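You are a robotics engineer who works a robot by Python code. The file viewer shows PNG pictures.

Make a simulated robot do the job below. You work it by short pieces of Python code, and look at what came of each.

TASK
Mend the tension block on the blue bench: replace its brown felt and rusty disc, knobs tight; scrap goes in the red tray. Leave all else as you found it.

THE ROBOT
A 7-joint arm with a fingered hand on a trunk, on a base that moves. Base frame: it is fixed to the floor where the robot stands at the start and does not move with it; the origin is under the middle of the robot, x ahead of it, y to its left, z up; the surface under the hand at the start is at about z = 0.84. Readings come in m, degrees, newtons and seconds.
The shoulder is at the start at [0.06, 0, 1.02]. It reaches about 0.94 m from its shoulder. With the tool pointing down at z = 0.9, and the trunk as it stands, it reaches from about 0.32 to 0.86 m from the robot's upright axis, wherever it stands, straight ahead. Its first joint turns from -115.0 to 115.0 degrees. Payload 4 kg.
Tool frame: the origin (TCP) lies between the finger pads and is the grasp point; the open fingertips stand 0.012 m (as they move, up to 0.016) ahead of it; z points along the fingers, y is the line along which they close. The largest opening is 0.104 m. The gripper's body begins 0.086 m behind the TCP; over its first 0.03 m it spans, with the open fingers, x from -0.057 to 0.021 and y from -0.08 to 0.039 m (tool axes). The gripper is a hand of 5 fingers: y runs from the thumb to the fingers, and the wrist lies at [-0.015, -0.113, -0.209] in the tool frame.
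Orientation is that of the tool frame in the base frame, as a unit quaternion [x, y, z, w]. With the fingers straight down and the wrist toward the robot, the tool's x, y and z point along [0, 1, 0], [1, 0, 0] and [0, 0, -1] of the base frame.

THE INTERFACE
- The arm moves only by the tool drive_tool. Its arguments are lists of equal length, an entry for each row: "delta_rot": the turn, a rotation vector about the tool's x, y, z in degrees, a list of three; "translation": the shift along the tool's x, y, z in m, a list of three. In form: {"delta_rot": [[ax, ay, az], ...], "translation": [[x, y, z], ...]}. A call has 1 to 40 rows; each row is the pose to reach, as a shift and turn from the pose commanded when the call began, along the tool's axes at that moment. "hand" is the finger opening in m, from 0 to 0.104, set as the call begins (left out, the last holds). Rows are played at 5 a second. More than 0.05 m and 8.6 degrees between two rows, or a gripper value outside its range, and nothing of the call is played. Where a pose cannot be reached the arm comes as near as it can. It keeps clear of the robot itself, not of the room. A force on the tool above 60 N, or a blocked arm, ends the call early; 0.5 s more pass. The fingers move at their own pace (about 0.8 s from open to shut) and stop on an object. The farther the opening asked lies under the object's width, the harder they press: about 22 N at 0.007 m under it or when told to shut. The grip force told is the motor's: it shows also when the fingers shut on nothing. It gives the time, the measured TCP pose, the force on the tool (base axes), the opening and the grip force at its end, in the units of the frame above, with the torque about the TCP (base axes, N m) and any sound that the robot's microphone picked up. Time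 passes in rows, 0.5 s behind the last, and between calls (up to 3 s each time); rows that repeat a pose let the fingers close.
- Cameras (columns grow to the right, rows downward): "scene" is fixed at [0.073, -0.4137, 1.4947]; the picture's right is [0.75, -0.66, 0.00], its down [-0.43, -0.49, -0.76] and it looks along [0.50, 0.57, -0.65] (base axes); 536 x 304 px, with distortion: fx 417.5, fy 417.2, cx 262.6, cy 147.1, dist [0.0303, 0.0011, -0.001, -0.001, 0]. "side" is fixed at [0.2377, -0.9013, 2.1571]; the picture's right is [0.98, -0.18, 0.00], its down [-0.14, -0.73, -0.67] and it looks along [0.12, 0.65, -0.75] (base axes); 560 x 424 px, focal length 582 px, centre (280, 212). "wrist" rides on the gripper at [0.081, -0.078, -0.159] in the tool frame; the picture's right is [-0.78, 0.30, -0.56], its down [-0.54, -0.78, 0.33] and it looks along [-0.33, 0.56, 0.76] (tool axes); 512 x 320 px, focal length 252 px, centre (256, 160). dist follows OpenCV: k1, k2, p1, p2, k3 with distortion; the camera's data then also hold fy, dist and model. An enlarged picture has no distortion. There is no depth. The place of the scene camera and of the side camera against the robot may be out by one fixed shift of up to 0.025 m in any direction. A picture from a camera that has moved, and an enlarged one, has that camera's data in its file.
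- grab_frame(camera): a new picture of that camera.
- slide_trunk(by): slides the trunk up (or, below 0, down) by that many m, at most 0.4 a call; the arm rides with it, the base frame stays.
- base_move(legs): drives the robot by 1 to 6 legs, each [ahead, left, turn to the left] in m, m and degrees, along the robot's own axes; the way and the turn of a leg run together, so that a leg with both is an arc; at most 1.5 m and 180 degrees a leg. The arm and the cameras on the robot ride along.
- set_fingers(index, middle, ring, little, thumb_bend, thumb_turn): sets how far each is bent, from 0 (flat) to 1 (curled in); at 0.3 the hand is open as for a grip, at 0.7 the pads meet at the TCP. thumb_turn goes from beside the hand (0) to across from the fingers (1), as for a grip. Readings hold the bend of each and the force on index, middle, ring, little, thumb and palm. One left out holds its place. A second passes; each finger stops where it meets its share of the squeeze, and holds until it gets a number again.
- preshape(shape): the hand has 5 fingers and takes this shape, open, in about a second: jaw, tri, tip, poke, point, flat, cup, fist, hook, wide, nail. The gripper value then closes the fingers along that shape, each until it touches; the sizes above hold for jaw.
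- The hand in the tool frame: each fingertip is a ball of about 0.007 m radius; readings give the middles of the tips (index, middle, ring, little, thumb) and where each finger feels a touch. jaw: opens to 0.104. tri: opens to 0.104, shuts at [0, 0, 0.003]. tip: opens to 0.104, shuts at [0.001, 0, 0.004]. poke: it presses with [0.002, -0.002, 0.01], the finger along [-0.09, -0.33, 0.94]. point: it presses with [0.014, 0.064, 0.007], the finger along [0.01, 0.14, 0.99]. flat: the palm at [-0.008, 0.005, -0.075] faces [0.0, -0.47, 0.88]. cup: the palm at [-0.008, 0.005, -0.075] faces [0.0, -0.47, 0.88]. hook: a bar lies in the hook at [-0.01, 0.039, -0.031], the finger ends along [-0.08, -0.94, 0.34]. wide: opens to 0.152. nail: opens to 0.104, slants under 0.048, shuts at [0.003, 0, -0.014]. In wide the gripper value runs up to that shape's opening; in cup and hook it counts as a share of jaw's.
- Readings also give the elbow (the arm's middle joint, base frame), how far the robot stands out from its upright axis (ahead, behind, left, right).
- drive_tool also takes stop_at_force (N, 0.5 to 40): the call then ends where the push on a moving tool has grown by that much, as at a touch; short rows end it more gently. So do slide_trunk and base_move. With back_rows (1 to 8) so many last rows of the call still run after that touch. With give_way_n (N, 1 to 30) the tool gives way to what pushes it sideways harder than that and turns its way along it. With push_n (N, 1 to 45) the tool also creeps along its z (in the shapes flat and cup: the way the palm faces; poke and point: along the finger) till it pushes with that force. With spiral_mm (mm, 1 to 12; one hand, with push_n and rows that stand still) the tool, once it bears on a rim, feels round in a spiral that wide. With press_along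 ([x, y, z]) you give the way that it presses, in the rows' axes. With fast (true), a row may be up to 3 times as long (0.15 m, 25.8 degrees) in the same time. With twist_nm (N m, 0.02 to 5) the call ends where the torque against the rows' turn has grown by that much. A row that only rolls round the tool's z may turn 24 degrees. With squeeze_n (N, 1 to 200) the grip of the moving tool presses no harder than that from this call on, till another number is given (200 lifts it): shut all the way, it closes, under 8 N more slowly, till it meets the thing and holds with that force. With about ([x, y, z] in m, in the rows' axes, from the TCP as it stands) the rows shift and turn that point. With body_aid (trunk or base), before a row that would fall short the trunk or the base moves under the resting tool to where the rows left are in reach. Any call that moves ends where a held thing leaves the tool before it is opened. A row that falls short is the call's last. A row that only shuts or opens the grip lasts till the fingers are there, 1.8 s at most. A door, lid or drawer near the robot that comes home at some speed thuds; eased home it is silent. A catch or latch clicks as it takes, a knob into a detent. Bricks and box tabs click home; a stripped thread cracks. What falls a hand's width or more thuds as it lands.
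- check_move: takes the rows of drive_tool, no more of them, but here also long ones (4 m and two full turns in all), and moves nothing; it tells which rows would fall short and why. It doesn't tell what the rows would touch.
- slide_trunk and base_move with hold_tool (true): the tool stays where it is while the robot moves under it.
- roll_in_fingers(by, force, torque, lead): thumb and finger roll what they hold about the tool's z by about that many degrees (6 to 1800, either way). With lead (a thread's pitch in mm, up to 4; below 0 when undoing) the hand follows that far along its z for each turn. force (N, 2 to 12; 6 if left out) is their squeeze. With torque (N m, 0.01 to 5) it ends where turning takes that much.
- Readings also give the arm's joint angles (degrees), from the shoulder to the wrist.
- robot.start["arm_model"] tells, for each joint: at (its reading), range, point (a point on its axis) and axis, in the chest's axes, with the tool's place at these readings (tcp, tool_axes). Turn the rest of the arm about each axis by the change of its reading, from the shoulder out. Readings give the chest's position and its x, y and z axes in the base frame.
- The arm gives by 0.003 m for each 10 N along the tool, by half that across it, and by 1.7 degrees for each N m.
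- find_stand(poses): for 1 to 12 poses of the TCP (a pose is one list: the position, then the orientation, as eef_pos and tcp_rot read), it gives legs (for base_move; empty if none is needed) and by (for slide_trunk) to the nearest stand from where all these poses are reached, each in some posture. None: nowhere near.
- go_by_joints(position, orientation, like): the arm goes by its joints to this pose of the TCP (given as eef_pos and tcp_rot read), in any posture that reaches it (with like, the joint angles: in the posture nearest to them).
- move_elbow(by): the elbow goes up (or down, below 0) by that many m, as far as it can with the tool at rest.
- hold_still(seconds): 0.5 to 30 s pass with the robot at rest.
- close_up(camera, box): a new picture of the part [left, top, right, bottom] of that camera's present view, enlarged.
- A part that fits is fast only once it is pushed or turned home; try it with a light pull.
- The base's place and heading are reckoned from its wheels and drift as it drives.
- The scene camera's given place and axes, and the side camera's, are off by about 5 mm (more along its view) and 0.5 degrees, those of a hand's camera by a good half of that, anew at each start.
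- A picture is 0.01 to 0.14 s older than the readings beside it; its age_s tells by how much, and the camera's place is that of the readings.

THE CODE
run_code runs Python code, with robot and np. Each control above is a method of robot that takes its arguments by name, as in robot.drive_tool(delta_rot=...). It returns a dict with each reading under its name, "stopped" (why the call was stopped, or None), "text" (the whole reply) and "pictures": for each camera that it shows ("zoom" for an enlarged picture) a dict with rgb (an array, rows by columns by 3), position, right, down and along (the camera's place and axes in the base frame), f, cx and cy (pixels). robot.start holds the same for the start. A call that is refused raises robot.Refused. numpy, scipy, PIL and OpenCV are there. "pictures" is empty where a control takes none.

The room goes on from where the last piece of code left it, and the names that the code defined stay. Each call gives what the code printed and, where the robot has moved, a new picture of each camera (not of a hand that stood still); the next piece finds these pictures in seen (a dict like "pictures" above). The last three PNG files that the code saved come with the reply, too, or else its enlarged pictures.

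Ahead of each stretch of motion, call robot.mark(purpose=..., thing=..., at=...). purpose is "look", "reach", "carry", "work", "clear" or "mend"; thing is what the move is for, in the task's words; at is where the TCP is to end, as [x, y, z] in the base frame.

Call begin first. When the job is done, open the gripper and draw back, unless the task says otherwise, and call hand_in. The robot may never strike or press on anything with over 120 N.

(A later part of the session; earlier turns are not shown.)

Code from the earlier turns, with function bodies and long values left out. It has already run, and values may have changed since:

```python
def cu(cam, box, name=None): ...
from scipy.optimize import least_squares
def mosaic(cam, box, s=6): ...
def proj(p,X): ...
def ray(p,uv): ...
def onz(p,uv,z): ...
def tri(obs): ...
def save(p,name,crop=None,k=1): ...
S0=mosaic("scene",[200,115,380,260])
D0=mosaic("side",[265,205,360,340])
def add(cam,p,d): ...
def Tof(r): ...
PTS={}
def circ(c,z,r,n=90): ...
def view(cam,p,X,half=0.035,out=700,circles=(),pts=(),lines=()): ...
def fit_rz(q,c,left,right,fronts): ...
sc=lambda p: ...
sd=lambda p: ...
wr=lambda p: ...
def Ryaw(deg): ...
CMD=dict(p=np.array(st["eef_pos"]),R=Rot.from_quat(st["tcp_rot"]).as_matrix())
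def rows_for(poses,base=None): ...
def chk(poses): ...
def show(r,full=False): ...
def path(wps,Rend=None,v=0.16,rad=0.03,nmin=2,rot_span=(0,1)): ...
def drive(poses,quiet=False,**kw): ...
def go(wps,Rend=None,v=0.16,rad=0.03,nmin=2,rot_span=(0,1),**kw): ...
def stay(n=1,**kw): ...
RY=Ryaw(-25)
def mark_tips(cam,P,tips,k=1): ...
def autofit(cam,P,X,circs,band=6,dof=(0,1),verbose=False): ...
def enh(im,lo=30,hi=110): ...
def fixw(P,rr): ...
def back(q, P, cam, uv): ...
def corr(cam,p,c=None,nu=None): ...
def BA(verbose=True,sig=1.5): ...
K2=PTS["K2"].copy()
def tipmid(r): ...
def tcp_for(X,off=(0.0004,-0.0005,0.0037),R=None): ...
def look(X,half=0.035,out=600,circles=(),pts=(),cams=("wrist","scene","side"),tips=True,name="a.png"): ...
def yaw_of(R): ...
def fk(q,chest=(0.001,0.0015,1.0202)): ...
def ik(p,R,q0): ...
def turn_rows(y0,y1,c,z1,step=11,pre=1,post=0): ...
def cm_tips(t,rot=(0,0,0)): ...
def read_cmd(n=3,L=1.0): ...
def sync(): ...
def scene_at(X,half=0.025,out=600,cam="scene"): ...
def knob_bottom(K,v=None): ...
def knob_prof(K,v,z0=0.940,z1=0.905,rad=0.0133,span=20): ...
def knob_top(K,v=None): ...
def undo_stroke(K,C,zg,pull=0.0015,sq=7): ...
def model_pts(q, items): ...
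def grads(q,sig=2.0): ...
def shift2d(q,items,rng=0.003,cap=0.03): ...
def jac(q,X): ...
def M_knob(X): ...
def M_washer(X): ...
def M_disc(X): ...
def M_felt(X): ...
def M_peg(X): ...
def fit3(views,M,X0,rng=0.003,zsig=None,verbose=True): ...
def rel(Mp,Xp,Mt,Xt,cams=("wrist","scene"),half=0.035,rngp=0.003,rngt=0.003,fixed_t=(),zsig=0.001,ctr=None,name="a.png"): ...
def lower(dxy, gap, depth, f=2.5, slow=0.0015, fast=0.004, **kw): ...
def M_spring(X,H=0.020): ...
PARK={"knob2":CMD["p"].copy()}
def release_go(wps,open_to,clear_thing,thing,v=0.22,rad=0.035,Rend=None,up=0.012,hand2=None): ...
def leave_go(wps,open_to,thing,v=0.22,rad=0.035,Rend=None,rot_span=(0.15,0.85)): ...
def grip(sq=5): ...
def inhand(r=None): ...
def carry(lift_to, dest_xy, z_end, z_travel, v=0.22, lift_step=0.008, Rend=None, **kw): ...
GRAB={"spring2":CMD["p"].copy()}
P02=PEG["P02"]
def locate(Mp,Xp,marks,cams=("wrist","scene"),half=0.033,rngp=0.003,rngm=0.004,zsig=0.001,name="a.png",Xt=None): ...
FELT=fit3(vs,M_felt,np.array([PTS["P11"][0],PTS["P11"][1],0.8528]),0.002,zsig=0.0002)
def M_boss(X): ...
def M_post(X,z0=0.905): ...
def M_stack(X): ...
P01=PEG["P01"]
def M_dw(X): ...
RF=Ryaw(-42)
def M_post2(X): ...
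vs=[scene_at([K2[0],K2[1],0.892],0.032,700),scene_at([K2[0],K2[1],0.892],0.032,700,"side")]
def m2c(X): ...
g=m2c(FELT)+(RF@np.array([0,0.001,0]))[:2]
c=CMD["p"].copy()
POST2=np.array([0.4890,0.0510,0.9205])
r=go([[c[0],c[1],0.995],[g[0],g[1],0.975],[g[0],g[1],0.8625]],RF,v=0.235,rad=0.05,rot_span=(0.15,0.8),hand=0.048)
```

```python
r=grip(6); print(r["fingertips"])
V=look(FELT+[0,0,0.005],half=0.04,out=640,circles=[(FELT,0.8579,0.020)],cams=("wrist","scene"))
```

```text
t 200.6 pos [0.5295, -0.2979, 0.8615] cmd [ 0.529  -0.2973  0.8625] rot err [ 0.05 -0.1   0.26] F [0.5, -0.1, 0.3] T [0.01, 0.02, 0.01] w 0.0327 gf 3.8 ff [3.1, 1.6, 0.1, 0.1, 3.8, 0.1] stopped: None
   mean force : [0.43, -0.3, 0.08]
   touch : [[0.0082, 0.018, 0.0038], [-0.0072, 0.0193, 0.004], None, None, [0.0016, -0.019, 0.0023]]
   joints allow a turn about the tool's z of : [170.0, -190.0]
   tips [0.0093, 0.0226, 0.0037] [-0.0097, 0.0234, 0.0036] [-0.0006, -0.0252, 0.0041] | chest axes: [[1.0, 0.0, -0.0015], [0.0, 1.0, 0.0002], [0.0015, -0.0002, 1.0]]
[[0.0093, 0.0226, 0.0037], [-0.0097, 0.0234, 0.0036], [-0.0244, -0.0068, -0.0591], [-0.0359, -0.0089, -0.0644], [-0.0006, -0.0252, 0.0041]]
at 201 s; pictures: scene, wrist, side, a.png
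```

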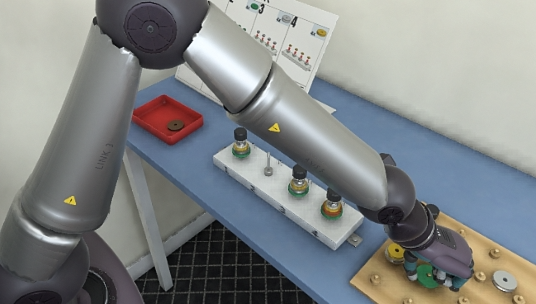

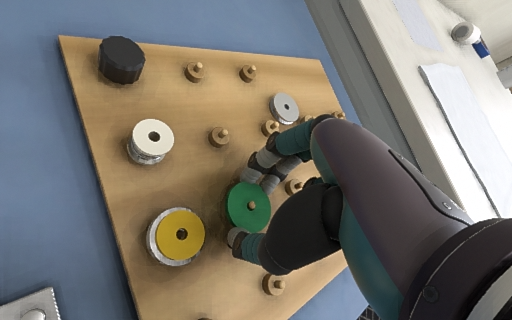

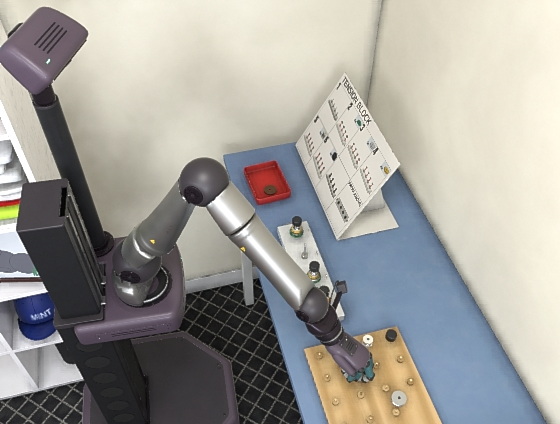

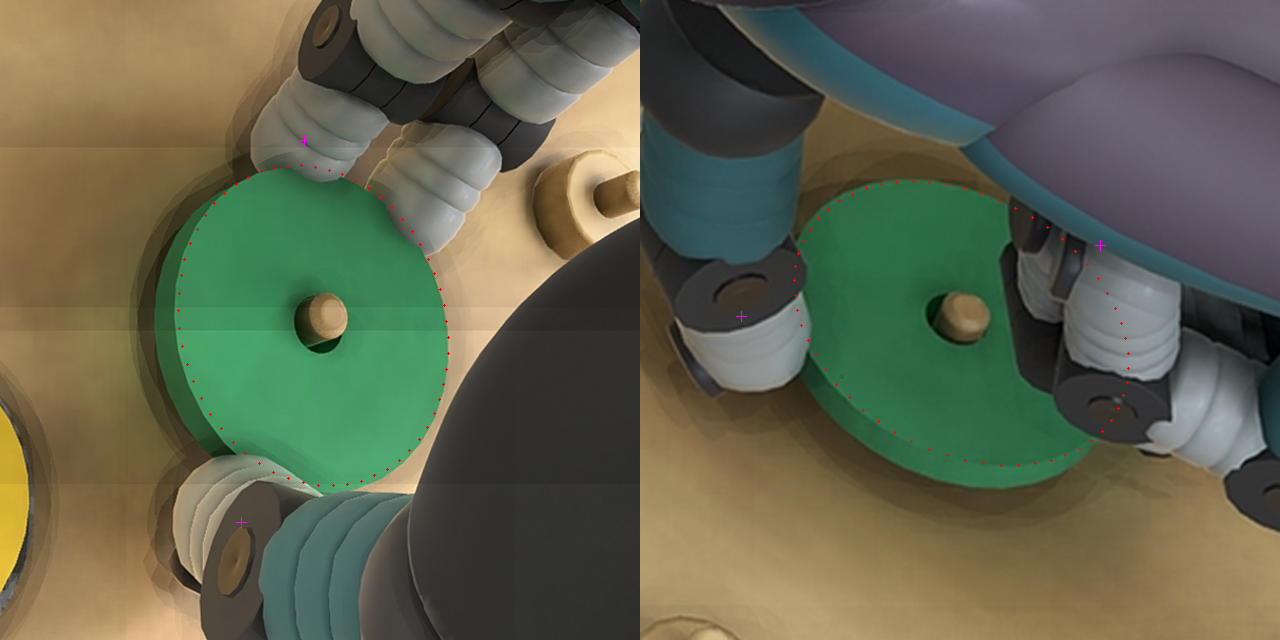

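```python
d=POST2[:2]-(RF@np.array([0,-0.0006,0]))[:2]
robot.mark(purpose="carry",thing="new green felt",at=[d[0],d[1],0.882])
r=carry(0.880,d,0.9365,(0.97,0.985),v=0.2,lift_step=0.006,squeeze_n=7); print(r["fingertips"])
def M_boss2(X): x,y,z=X; return [(x,y,z,0.009,"full"),(x,y,z-0.0128,0.009,"front"),(x,y,z,0.009,("sil",z-0.0128)),(x,y,z,0.0029,("sil",z+0.025)),(x,y,z,0.0029,"front")]
B2=np.array([POST2[0],POST2[1],0.8742])
vs=[view("scene",S0,PTS["K1"]-[0,0,0.01],0.03,500),view("side",D0,PTS["K1"]-[0,0,0.01],0.03,500)]
KN1=fit3(vs,M_knob,PTS["K1"]-[0,0,0.018],0.002)
X,V=locate(M_felt,[POST2[0],POST2[1],0.9285],[(M_boss2,B2,0.025),(M_knob,KN1,0.035)],Xt=POST2,half=0.036)
```

```text
t 206.2 pos [0.4893, 0.0509, 0.9362] cmd [0.4894 0.0506 0.9365] rot err [-0.05  0.1   0.16] F [-0.3, -0.7, 0.2] T [-0.03, -0.03, -0.01] w 0.0321 gf 4.9 ff [4.0, 1.4, 0.1, 0.1, 5.1, 0.0] stopped: None
   touch : [[0.0085, 0.0173, 0.0043], [-0.0075, 0.0182, 0.0043], None, None, [0.0015, -0.0201, 0.0031]]
   joints allow a turn about the tool's z of : [150.0, -30.0]
   tips [0.0093, 0.0226, 0.0037] [-0.0088, 0.0227, 0.004] [-0.0006, -0.0252, 0.0041] | chest axes: [[1.0, 0.0, -0.001], [0.0, 1.0, -0.0011], [0.001, 0.0011, 1.0]]
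[[0.0093, 0.0226, 0.0037], [-0.0088, 0.0227, 0.004], [-0.0252, -0.0045, -0.064], [-0.0371, -0.006, -0.0701], [-0.0006, -0.0252, 0.0041]]
   fit [0.4827 0.1318 0.9129] scores [0.82, 0.86] resid mm [-0.19 -0.22  0.09  0.28]
   mark [0.489  0.051  0.8742] [0.75 0.45] 0.57
   mark [0.4827 0.1318 0.9129] [0.78 0.96] 0.91
   world minus map, as the wrist sees it, mm [-0.88 -0.37  0.61] resid [ 0.07  0.23 -0.08 -0.23]
   fit [0.4899 0.0512 0.9277] scores [0.8, 0.61] resid mm [ 0.05 -0.1  -0.1   0.01 -0.16]
   minus target mm [0.88 0.21 7.2 ]
at 206 s; pictures: scene, wrist, side, a.png
```

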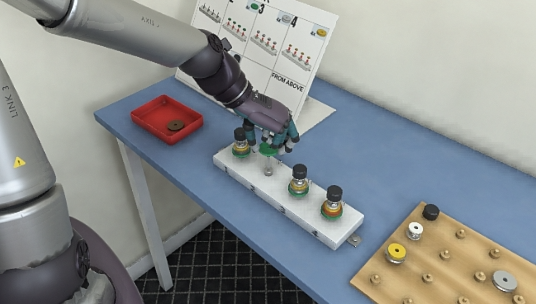

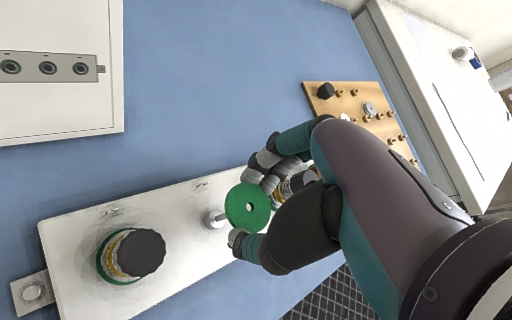

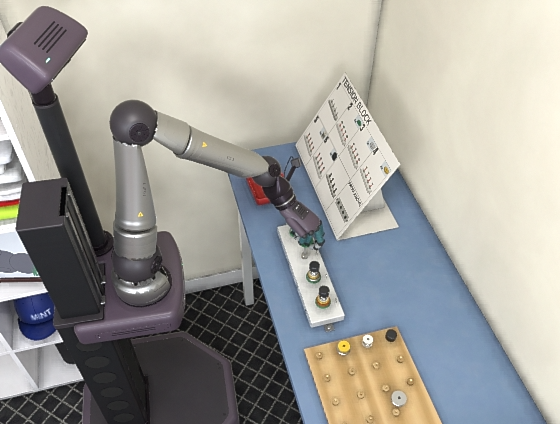

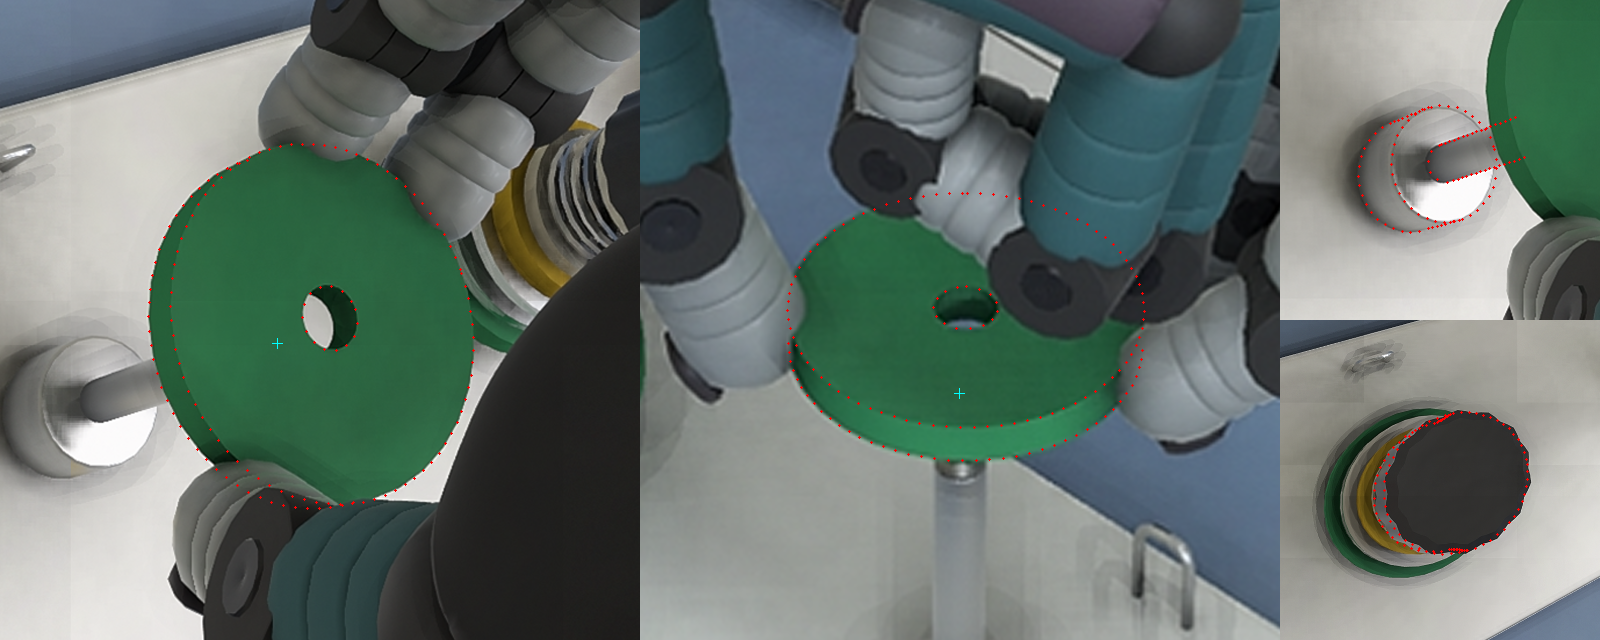

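```python
r=lower((-0.0008,-0.0001),0.0072,0.0458,fast=0.005)
V=look([K2[0],K2[1],0.882],half=0.04,out=640,circles=[(POST2,0.8792,0.020)],cams=("wrist","scene"))
```

```text
t 209.8 pos [0.4895, 0.0502, 0.8848] cmd [0.4886 0.0505 0.8835] rot err [0.06 0.15 0.16] F [0.2, -0.1, -0.1] T [-0.01, 0.0, -0.01] w 0.0337 gf 4.9 ff [4.0, 1.3, 0.1, 0.0, 5.2, 0.0] stopped: None
   touch : [[0.0078, 0.0179, 0.0041], [-0.0056, 0.0177, 0.0043], None, None, [0.002, -0.0186, 0.0029]]
   joints allow a turn about the tool's z of : [160.0, -40.0]
   tips [0.0093, 0.0226, 0.0037] [-0.0088, 0.0227, 0.004] [-0.0006, -0.0252, 0.0041] | chest axes: [[1.0, 0.0, -0.001], [0.0, 1.0, -0.0012], [0.001, 0.0012, 1.0]]
at 210 s; pictures: scene, wrist, side, a.png
```

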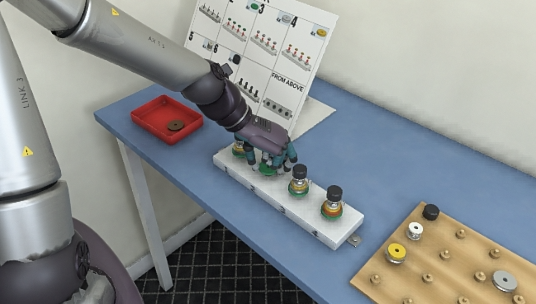

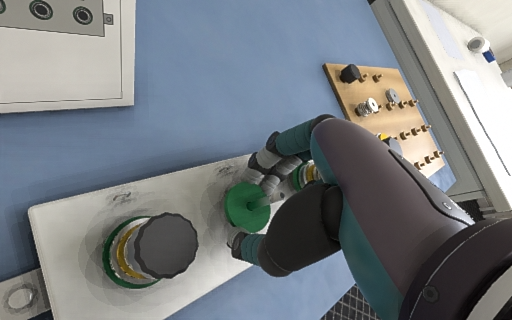

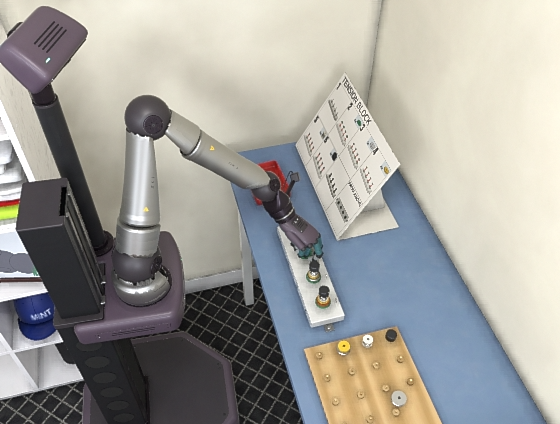

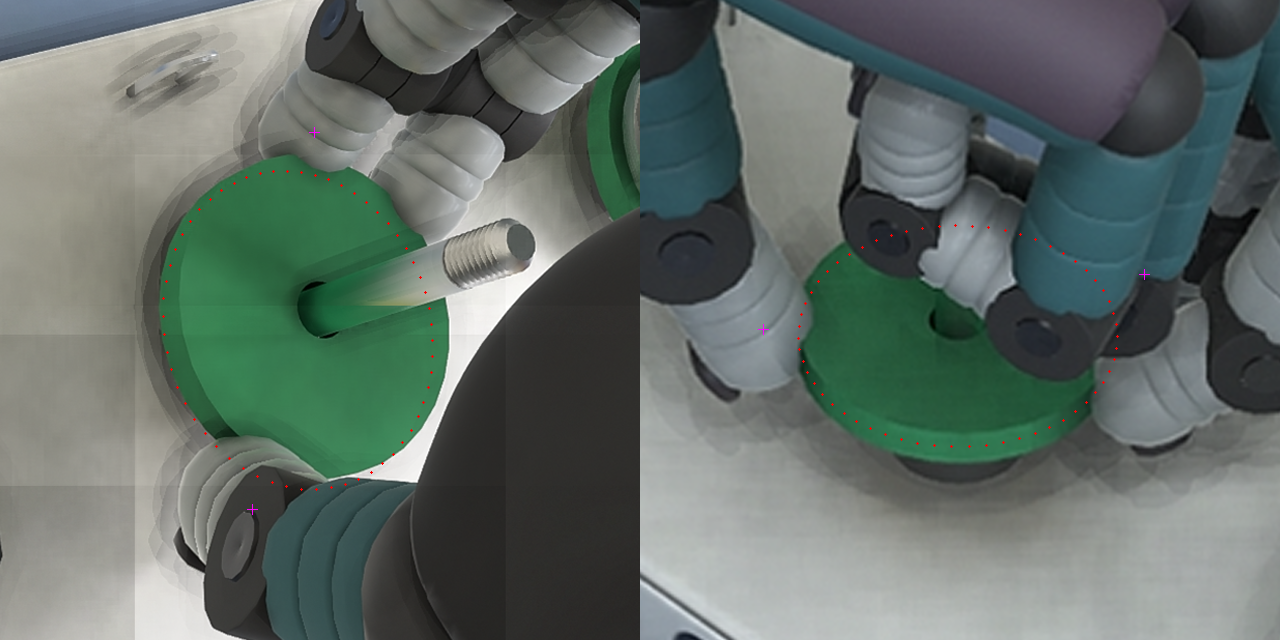

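```python
c=CMD["p"].copy()
drive([(c-[0,0,0.0013],RF)],quiet=True)
c=CMD["p"].copy(); g=PARK["disc2"]+[0,0,-0.0005]
robot.mark(purpose="reach",thing="disc of post 2 with its washer",at=g.tolist())
r=drive([(c,RF)]+path([[c[0],c[1],0.995],[g[0],g[1],0.965],g],RY,0.2,0.035,rot_span=(0.3,0.8)),hand=0.046)
vs=[scene_at([K2[0],K2[1],0.892],0.032,500),scene_at([K2[0],K2[1],0.892],0.032,500,"side")]
XF=fit3(vs,M_felt,B2,0.002); save(np.hstack([v["rgb"] for v in vs]),"b.png")
V=look([P01[0],P01[1],0.86],half=0.036,out=640,circles=[(P01,0.8668,0.0145),(P01,0.8528,0.0172)],cams=("wrist","scene"))
```

```text
t 215.9 pos [0.5259, -0.2361, 0.865] cmd [ 0.525  -0.2359  0.8652] rot err [ 0.28 -0.23 -0.32] F [0.7, 0.0, -0.8] T [0.03, -0.03, -0.02] w 0.0458 gf 0.1 ff [0.0, 0.0, 0.1, 0.0, 0.0, 0.0] stopped: None
   joints allow a turn about the tool's z of : [190.0, -190.0]
   tips [0.0088, 0.0303, 0.0038] [-0.0087, 0.0304, 0.0035] [0.0002, -0.0322, 0.0024] | chest axes: [[1.0, 0.0, -0.0013], [0.0, 1.0, 0.0001], [0.0013, -0.0001, 1.0]]
   fit [0.4892 0.0515 0.8741] scores [0.91, 0.89] resid mm [-0.15 -0.22  0.05  0.26]
at 216 s; pictures: scene, wrist, side, b.png, a.png
```

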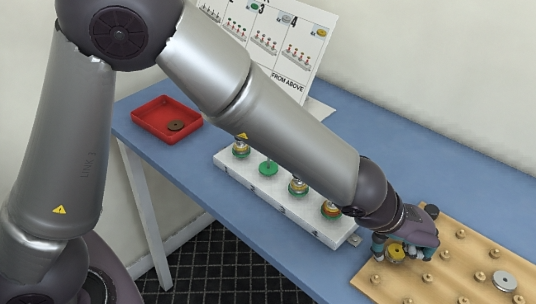

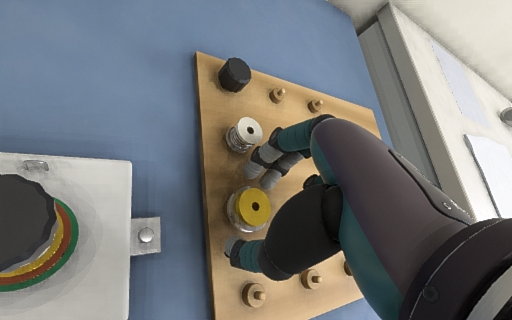

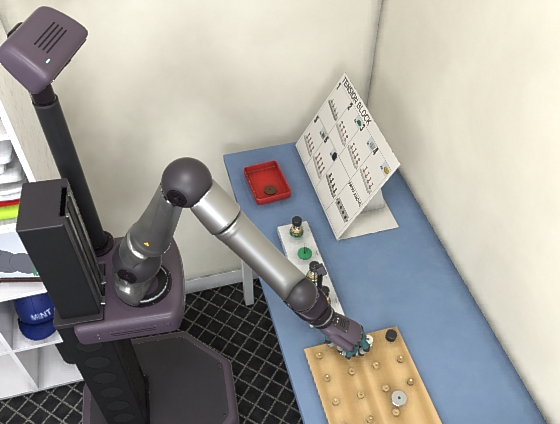

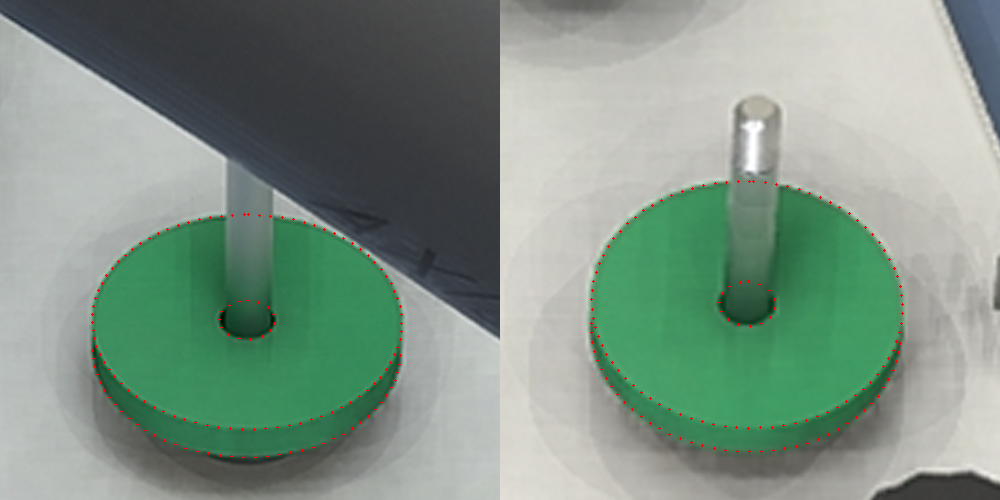

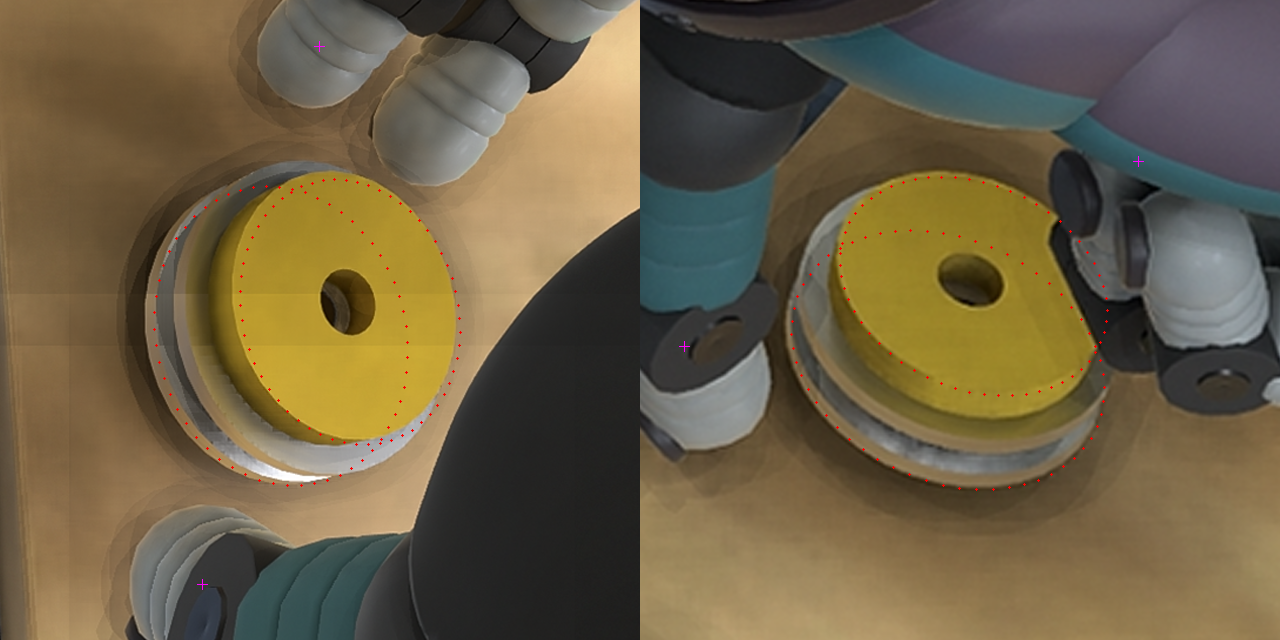

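```python
r=grip(8); print(r["fingertips"])
if min(r["finger forces"][0],r["finger forces"][1],r["finger forces"][4])>0.5:
    d=POST2[:2]-(RY@np.array([-0.0007,-0.0008,0]))[:2]-[0.0004,0]
    robot.mark(purpose="carry",thing="disc of post 2 with its washer",at=[d[0],d[1],0.8905])
    r=carry(0.882,d,0.9396,(0.97,0.985),v=0.17,lift_step=0.006)
    X,V=locate(M_washer,[POST2[0],POST2[1],0.9375],[(M_felt,XF,0.035),(M_knob,KN1,0.035)],Xt=POST2,half=0.036,name=None)
    Xd=fit3([V["wrist"],V["scene"]],M_dw,X-[0,0,0.009],0.002,zsig=0.001); print((Xd-POST2)*1000)
    save(np.hstack([V["wrist"]["rgb"],V["scene"]["rgb"]]),"a.png")
```

```text
t 217.5 pos [0.5263, -0.2358, 0.8646] cmd [ 0.525  -0.2359  0.8652] rot err [ 0.28 -0.23 -0.32] F [1.8, -0.8, -0.1] T [0.0, 0.01, 0.01] w 0.0254 gf 8.1 ff [3.9, 4.3, 0.0, 0.0, 5.9, 0.0] stopped: None
   mean force : [0.8, -0.67, 0.26]
   touch : [[0.0071, 0.0129, 0.0039], [-0.0081, 0.0154, 0.0032], None, None, [-0.0007, -0.0171, 0.0033]]
   joints allow a turn about the tool's z of : [190.0, -190.0]
   tips [0.0089, 0.0175, 0.0051] [-0.0093, 0.0199, 0.0039] [0.0003, -0.0222, 0.0034] | chest axes: [[1.0, 0.0, -0.0015], [0.0, 1.0, 0.0001], [0.0015, -0.0001, 1.0]]
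[[0.0089, 0.0175, 0.0051], [-0.0093, 0.0199, 0.0039], [-0.0252, -0.0073, -0.0613], [-0.036, -0.0075, -0.0667], [0.0003, -0.0222, 0.0034]]
t 223.0 pos [0.489, 0.0503, 0.9382] cmd [0.4896 0.0513 0.9396] rot err [0.13 0.22 0.19] F [0.3, 0.5, 0.7] T [0.0, -0.01, 0.03] w 0.0254 gf 8.4 ff [3.7, 3.9, 0.0, 0.1, 7.9, 0.0] stopped: None
   touch : [[0.0068, 0.0132, 0.0036], [-0.0086, 0.0146, 0.0039], None, None, [-0.0004, -0.0171, 0.0029]]
   joints allow a turn about the tool's z of : [170.0, -10.0]
   tips [0.0094, 0.0171, 0.0054] [-0.0093, 0.0199, 0.0039] [0.0004, -0.0226, 0.0034] | chest axes: [[1.0, 0.0, -0.0009], [0.0, 1.0, -0.0009], [0.0009, 0.0009, 1.0]]
   mark [0.4892 0.0515 0.8741] [ 1.14 -0.24] 0.84
   mark [0.4827 0.1318 0.9129] [1.83 0.78] 0.84
   world minus map, as the wrist sees it, mm [-0.02 -1.81 -1.15] resid [ 0.03  0.5  -0.04 -0.5 ]
   fit [0.4885 0.0503 0.9374] scores [0.97, 0.85] resid mm [-0.    0.02  0.01 -0.01 -0.03]
   minus target mm [-0.53 -0.67 16.87]
   fit [0.4888 0.0501 0.9286] scores [0.63, 0.69] resid mm [-0.35  0.7   0.69 -0.4   0.04]
[-0.16196634 -0.90932843  8.07188856]
at 223 s; pictures: scene, wrist, side, a.png
```

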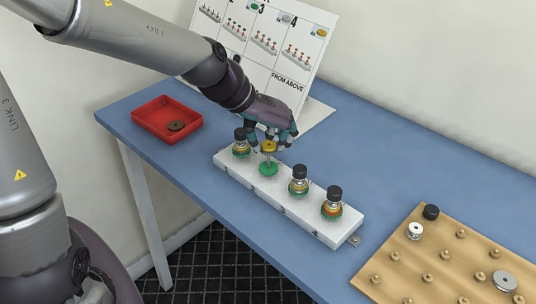

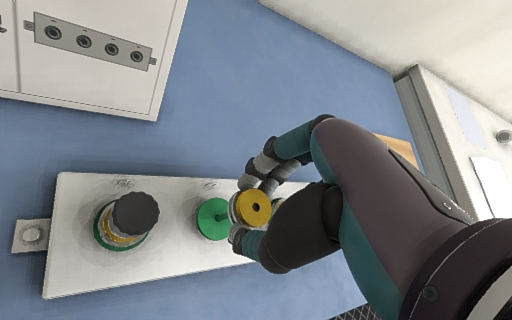

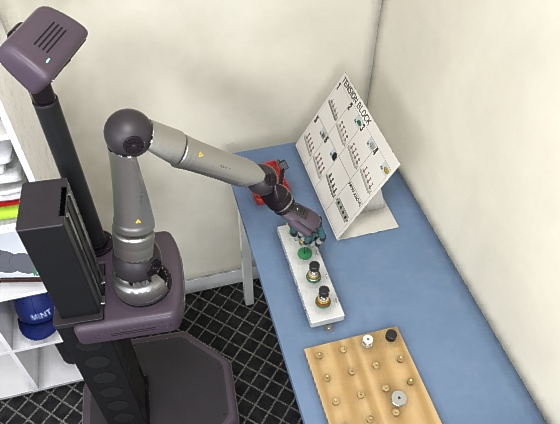

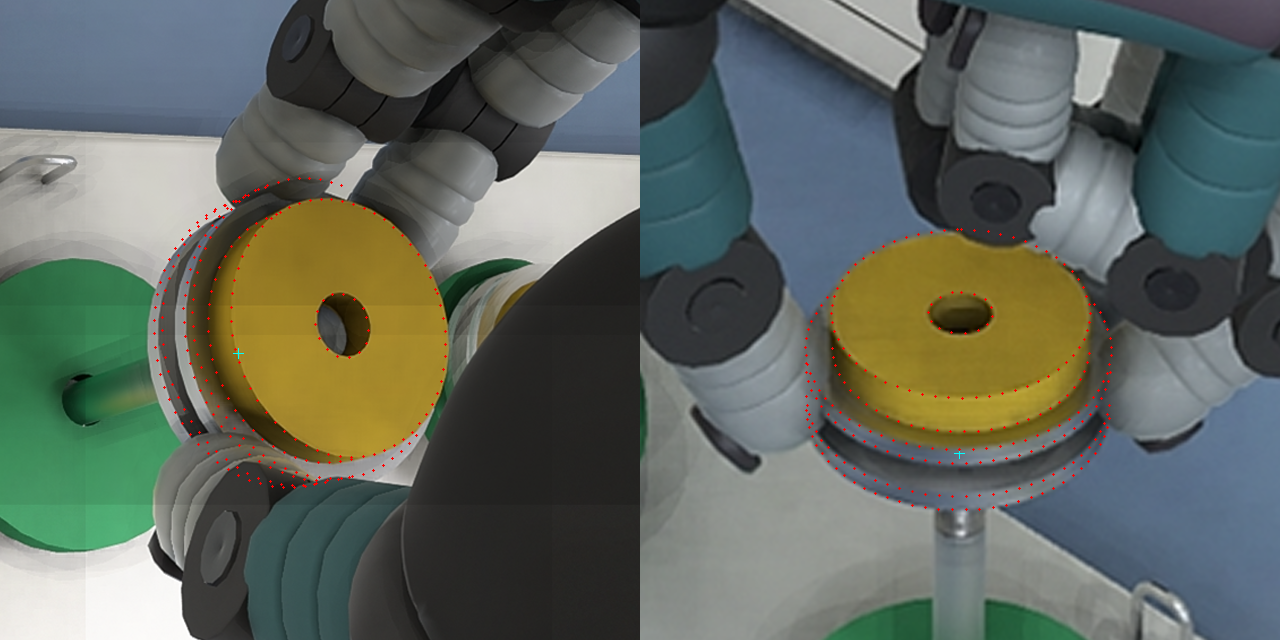

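```python
def lower(dxy,gap,depth,f=2.5,slow=0.0015,fast=0.005,slow_len=0.003,**kw):
    p0=CMD["p"].copy(); xy=p0[:2]+np.asarray(dxy); rows=[]
    pre=max(gap-0.002,0)
    n=max(2,int(np.ceil(pre/0.004)))
    for k in range(1,n+1):
        u=min(1,k/max(1,n-1)); rows.append((np.r_[p0[:2]+(xy-p0[:2])*u,p0[2]-pre*k/n],CMD["R"]))
    d=pre; tot=gap+depth
    while d<tot-1e-6:
        stp=slow if (d<gap+slow_len or tot-d<0.003) else min(fast,max(slow,tot-d-0.002))
        d=min(tot,d+stp); rows.append((np.r_[xy,p0[2]-d],CMD["R"]))
    r=drive(rows,stop_at_force=f,**kw)
    if r["stopped"]: sync()
    return r
r=lower((0.0007,0.0008),0.008,0.9205-0.8791+0.0002,slow=0.002,slow_len=0.012)
V=look([K2[0],K2[1],0.892],half=0.036,out=640,circles=[(POST2,0.8931,0.0145),(POST2,0.8791,0.0172)],cams=("wrist","scene"))
```

```text
t 227.0 pos [0.49, 0.0524, 0.8913] cmd [0.49   0.0524 0.8913] rot err [0.1  0.06 0.19] F [1.2, 0.4, 0.6] T [0.0, 0.01, -0.01] w 0.0247 gf 8.2 ff [4.0, 4.5, 0.1, 0.0, 7.9, 0.1] stopped: stopped in row 16: the force on the tool changed by as much as was asked; the commanded pose now lies on the row's line, as far along as the tool got
   touch : [[0.0074, 0.0136, 0.0038], [-0.0078, 0.0154, 0.0038], None, None, [-0.0005, -0.017, 0.0033]]
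   joints allow a turn about the tool's z of : [180.0, -20.0]
   stopped in row 16 : the force on the tool changed by as much as was asked; the commanded pose now lies on the row's line, as far along as the tool got
   tips [0.0091, 0.0175, 0.0042] [-0.0093, 0.0199, 0.0039] [0.0002, -0.0228, 0.0034] | stopped in row 16: the force on the tool changed by as much as was asked; the commanded pose now lies on the row's line, as far along as the tool got
at 227 s; pictures: scene, wrist, side, a.png
```

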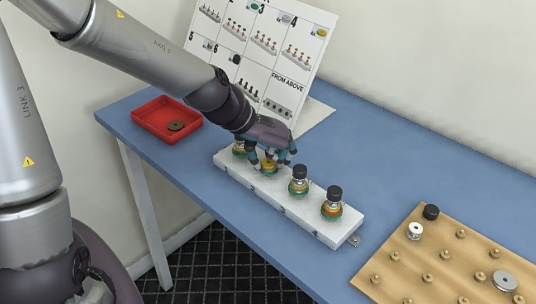

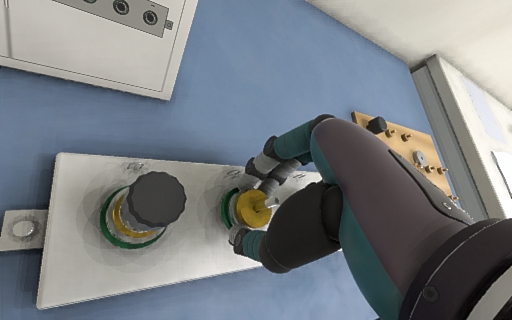

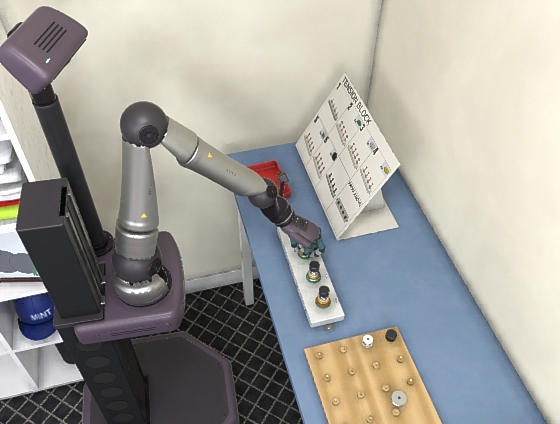

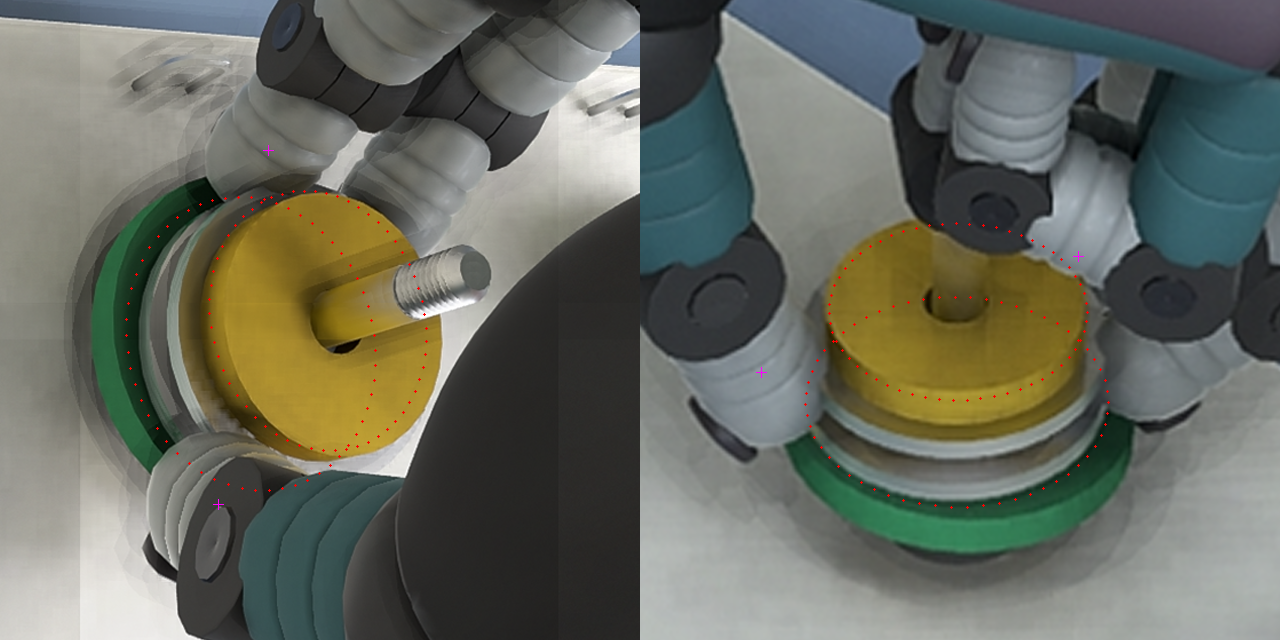

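```python
c=CMD["p"].copy(); g=np.array([0.5857,-0.2321,0.8690])
robot.mark(purpose="reach",thing="spring of post 2",at=g.tolist())
r=drive([(c,CMD["R"])]+path([[c[0],c[1],0.995],[g[0],g[1],0.965],g],RY,0.21,0.035),hand=0.041)
V=look([P02[0],P02[1],0.862],half=0.036,out=640,circles=[(P02,0.8728,0.012)],cams=("wrist","scene"),name=None)
v=scene_at([K2[0],K2[1],0.892],0.032,640); XW=fit3([v],M_washer,np.array([POST2[0],POST2[1],0.888]),0.002,zsig=0.0001)
save(np.hstack([V["wrist"]["rgb"],V["scene"]["rgb"],v["rgb"]]),"a.png")
```

```text
t 232.7 pos [0.5847, -0.2318, 0.8676] cmd [ 0.5857 -0.2321  0.869 ] rot err [0.13 0.22 0.09] F [0.0, 0.1, -0.6] T [-0.02, 0.01, 0.01] w 0.0403 gf 0.0 ff [0.0, 0.1, 0.0, 0.1, 0.0, 0.0] stopped: None
   joints allow a turn about the tool's z of : [150.0, -150.0]
   tips [0.0085, 0.0287, 0.0036] [-0.0086, 0.0281, 0.0033] [-0.0001, -0.0282, 0.0036] | chest axes: [[1.0, 0.0, -0.0015], [0.0, 1.0, 0.0001], [0.0015, -0.0001, 1.0]]
   fit [0.4886 0.0507 0.888 ] scores [0.88] resid mm [-0.  0. -0.]
at 233 s; pictures: scene, wrist, side, a.png
```

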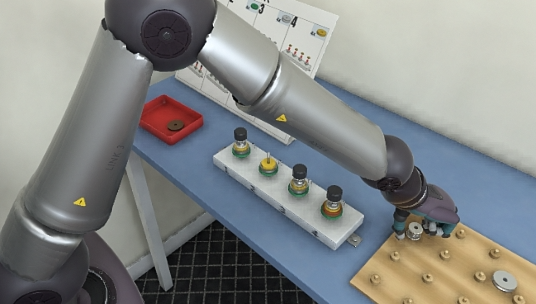

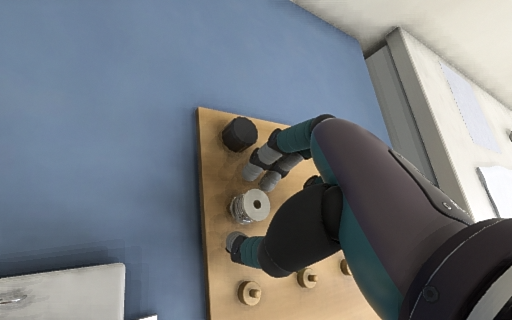

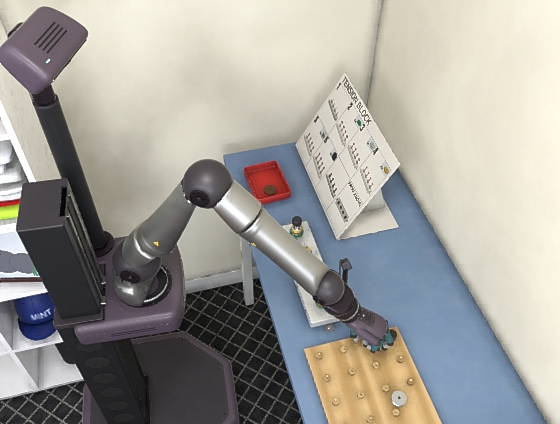

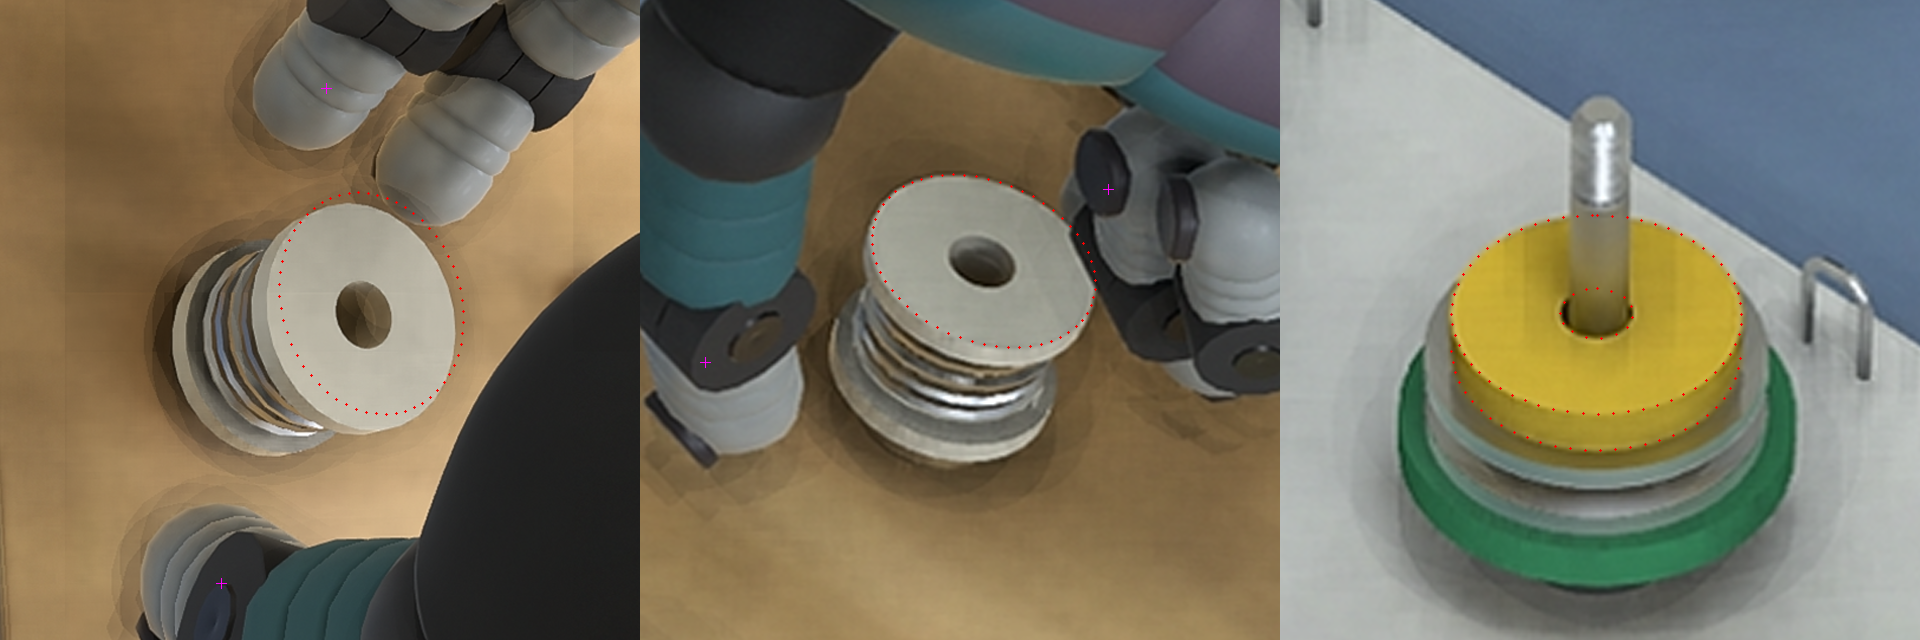

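```python
def center_from_touch(r,rad):
    T=[np.array(t) for t in r["touch"][:5] if t is not None]
    s=least_squares(lambda c:[np.linalg.norm(t[:2]-c)-rad for t in T]+list(c*0.1),[0,0.]); return s.x
r=grip(6); print(r["fingertips"],center_from_touch(r,0.0115))
if min(r["finger forces"][0],r["finger forces"][1],r["finger forces"][4])>0.3:
    d=POST2[:2]-(RY@np.array([-0.0005,-0.0006,0]))[:2]
    robot.mark(purpose="carry",thing="spring of post 2",at=[d[0],d[1],0.908])
    r=carry(0.886,d,0.9434,(0.97,0.99),v=0.2,lift_step=0.006)
    def M_low(X): x,y,z=X; return [(x,y,z,0.0145,"front"),(x,y,z+0.005,0.0145,"full")]
    X,V=locate(M_spring,[POST2[0],POST2[1],0.9285],[(M_washer,XW,0.03)],Xt=POST2,half=0.036)
```

```text
t 234.5 pos [0.5851, -0.2315, 0.8677] cmd [ 0.5857 -0.2321  0.869 ] rot err [0.13 0.22 0.19] F [0.3, 0.0, 0.1] T [0.03, -0.04, -0.01] w 0.0154 gf 5.3 ff [4.3, 2.3, 0.0, 0.0, 5.5, 0.0] stopped: None
   mean force : [0.69, 0.05, 0.27]
   touch : [[0.0067, 0.0077, 0.0048], [-0.005, 0.0104, 0.0037], None, None, [-0.0003, -0.0112, 0.0044]]
   joints allow a turn about the tool's z of : [150.0, -150.0]
   tips [0.0107, 0.0127, 0.0055] [-0.008, 0.015, 0.0042] [0.0003, -0.0168, 0.0037] | chest axes: [[1.0, 0.0, -0.0016], [0.0, 1.0, 0.0], [0.0016, 0.0, 1.0]]
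[[0.0107, 0.0127, 0.0055], [-0.008, 0.015, 0.0042], [-0.0238, -0.0071, -0.061], [-0.0365, -0.0071, -0.0672], [0.0003, -0.0168, 0.0037]] [-0.00151684 -0.00018454]
t 239.7 pos [0.4901, 0.0504, 0.9439] cmd [0.4898 0.0512 0.9434] rot err [0.13 0.22 0.19] F [-0.2, 0.4, 0.4] T [-0.05, -0.02, 0.01] w 0.0145 gf 6.0 ff [3.8, 2.0, 0.0, 0.0, 5.7, 0.1] stopped: None
   touch : [[0.0073, 0.008, 0.0042], [-0.0059, 0.0101, 0.004], None, None, [-0.0002, -0.0106, 0.0033]]
   joints allow a turn about the tool's z of : [170.0, -10.0]
   tips [0.0094, 0.0115, 0.0042] [-0.0094, 0.0152, 0.0041] [0.0003, -0.0168, 0.0037] | chest axes: [[1.0, 0.0, -0.0009], [0.0, 1.0, -0.0009], [0.0009, 0.0009, 1.0]]
   mark [0.4886 0.0507 0.888 ] [-0.03 -0.27] 0.87
   world minus map, as the wrist sees it, mm [0.26 0.04 0.02] resid [0. 0.]
   fit [0.4899 0.0493 0.9309] scores [0.69, 0.79] resid mm [-0.14  0.13  0.18  0.    0.48]
   minus target mm [ 0.88 -1.7  10.39]
at 240 s; pictures: scene, wrist, side, a.png
```

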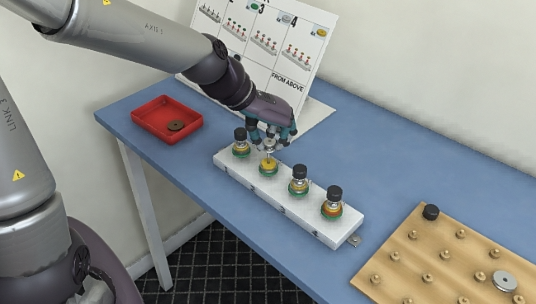

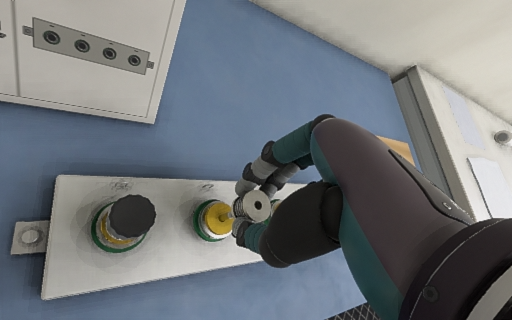

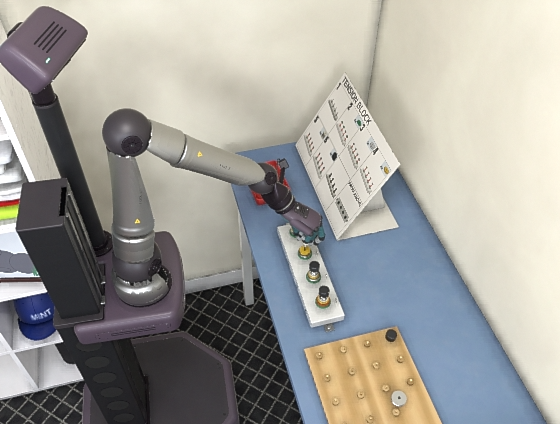

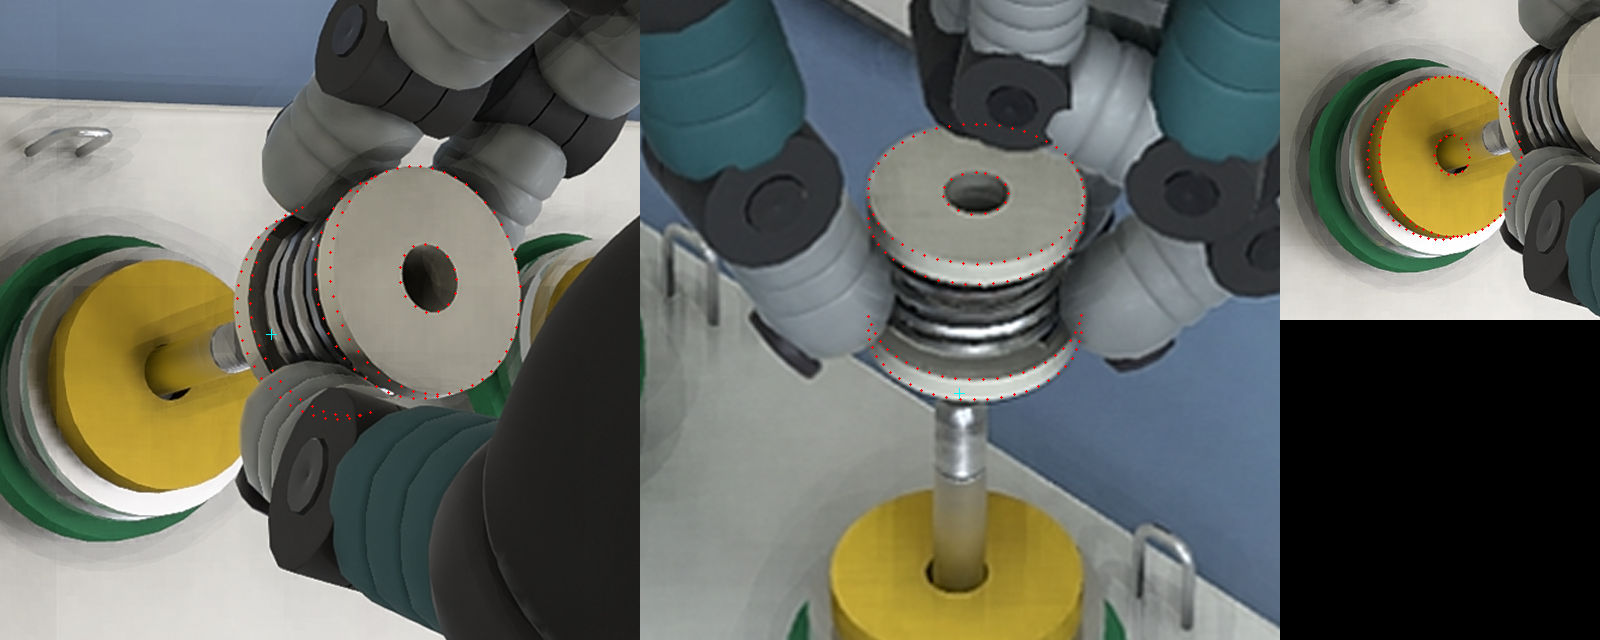

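```python
r=lower((-0.001,0.0016),0.010,0.0272,slow=0.002,slow_len=0.004)
V=look([K2[0],K2[1],0.902],half=0.036,out=640,circles=[(POST2,0.913,0.012),(POST2,0.893,0.012)],cams=("wrist","scene"))
```

```text
t 242.8 pos [0.4891, 0.053, 0.9074] cmd [0.4891 0.053  0.9074] rot err [0.13 0.22 0.09] F [0.0, -1.5, 0.8] T [0.05, -0.01, 0.02] w 0.0137 gf 4.9 ff [4.4, 2.6, 0.0, 0.0, 5.3, 0.0] stopped: stopped in row 11: the force on the tool changed by as much as was asked; the commanded pose now lies on the row's line, as far along as the tool got
   touch : [[0.0061, 0.0082, 0.0044], [-0.0046, 0.0112, 0.0041], None, None, [0.0, -0.011, 0.0034]]
   joints allow a turn about the tool's z of : [170.0, -20.0]
   stopped in row 11 : the force on the tool changed by as much as was asked; the commanded pose now lies on the row's line, as far along as the tool got
   tips [0.0094, 0.0115, 0.0042] [-0.0076, 0.0159, 0.004] [-0.0007, -0.0169, 0.0024] | stopped in row 11: the force on the tool changed by as much as was asked; the commanded pose now lies on the row's line, as far along as the tool got
at 243 s; pictures: scene, wrist, side, a.png
```

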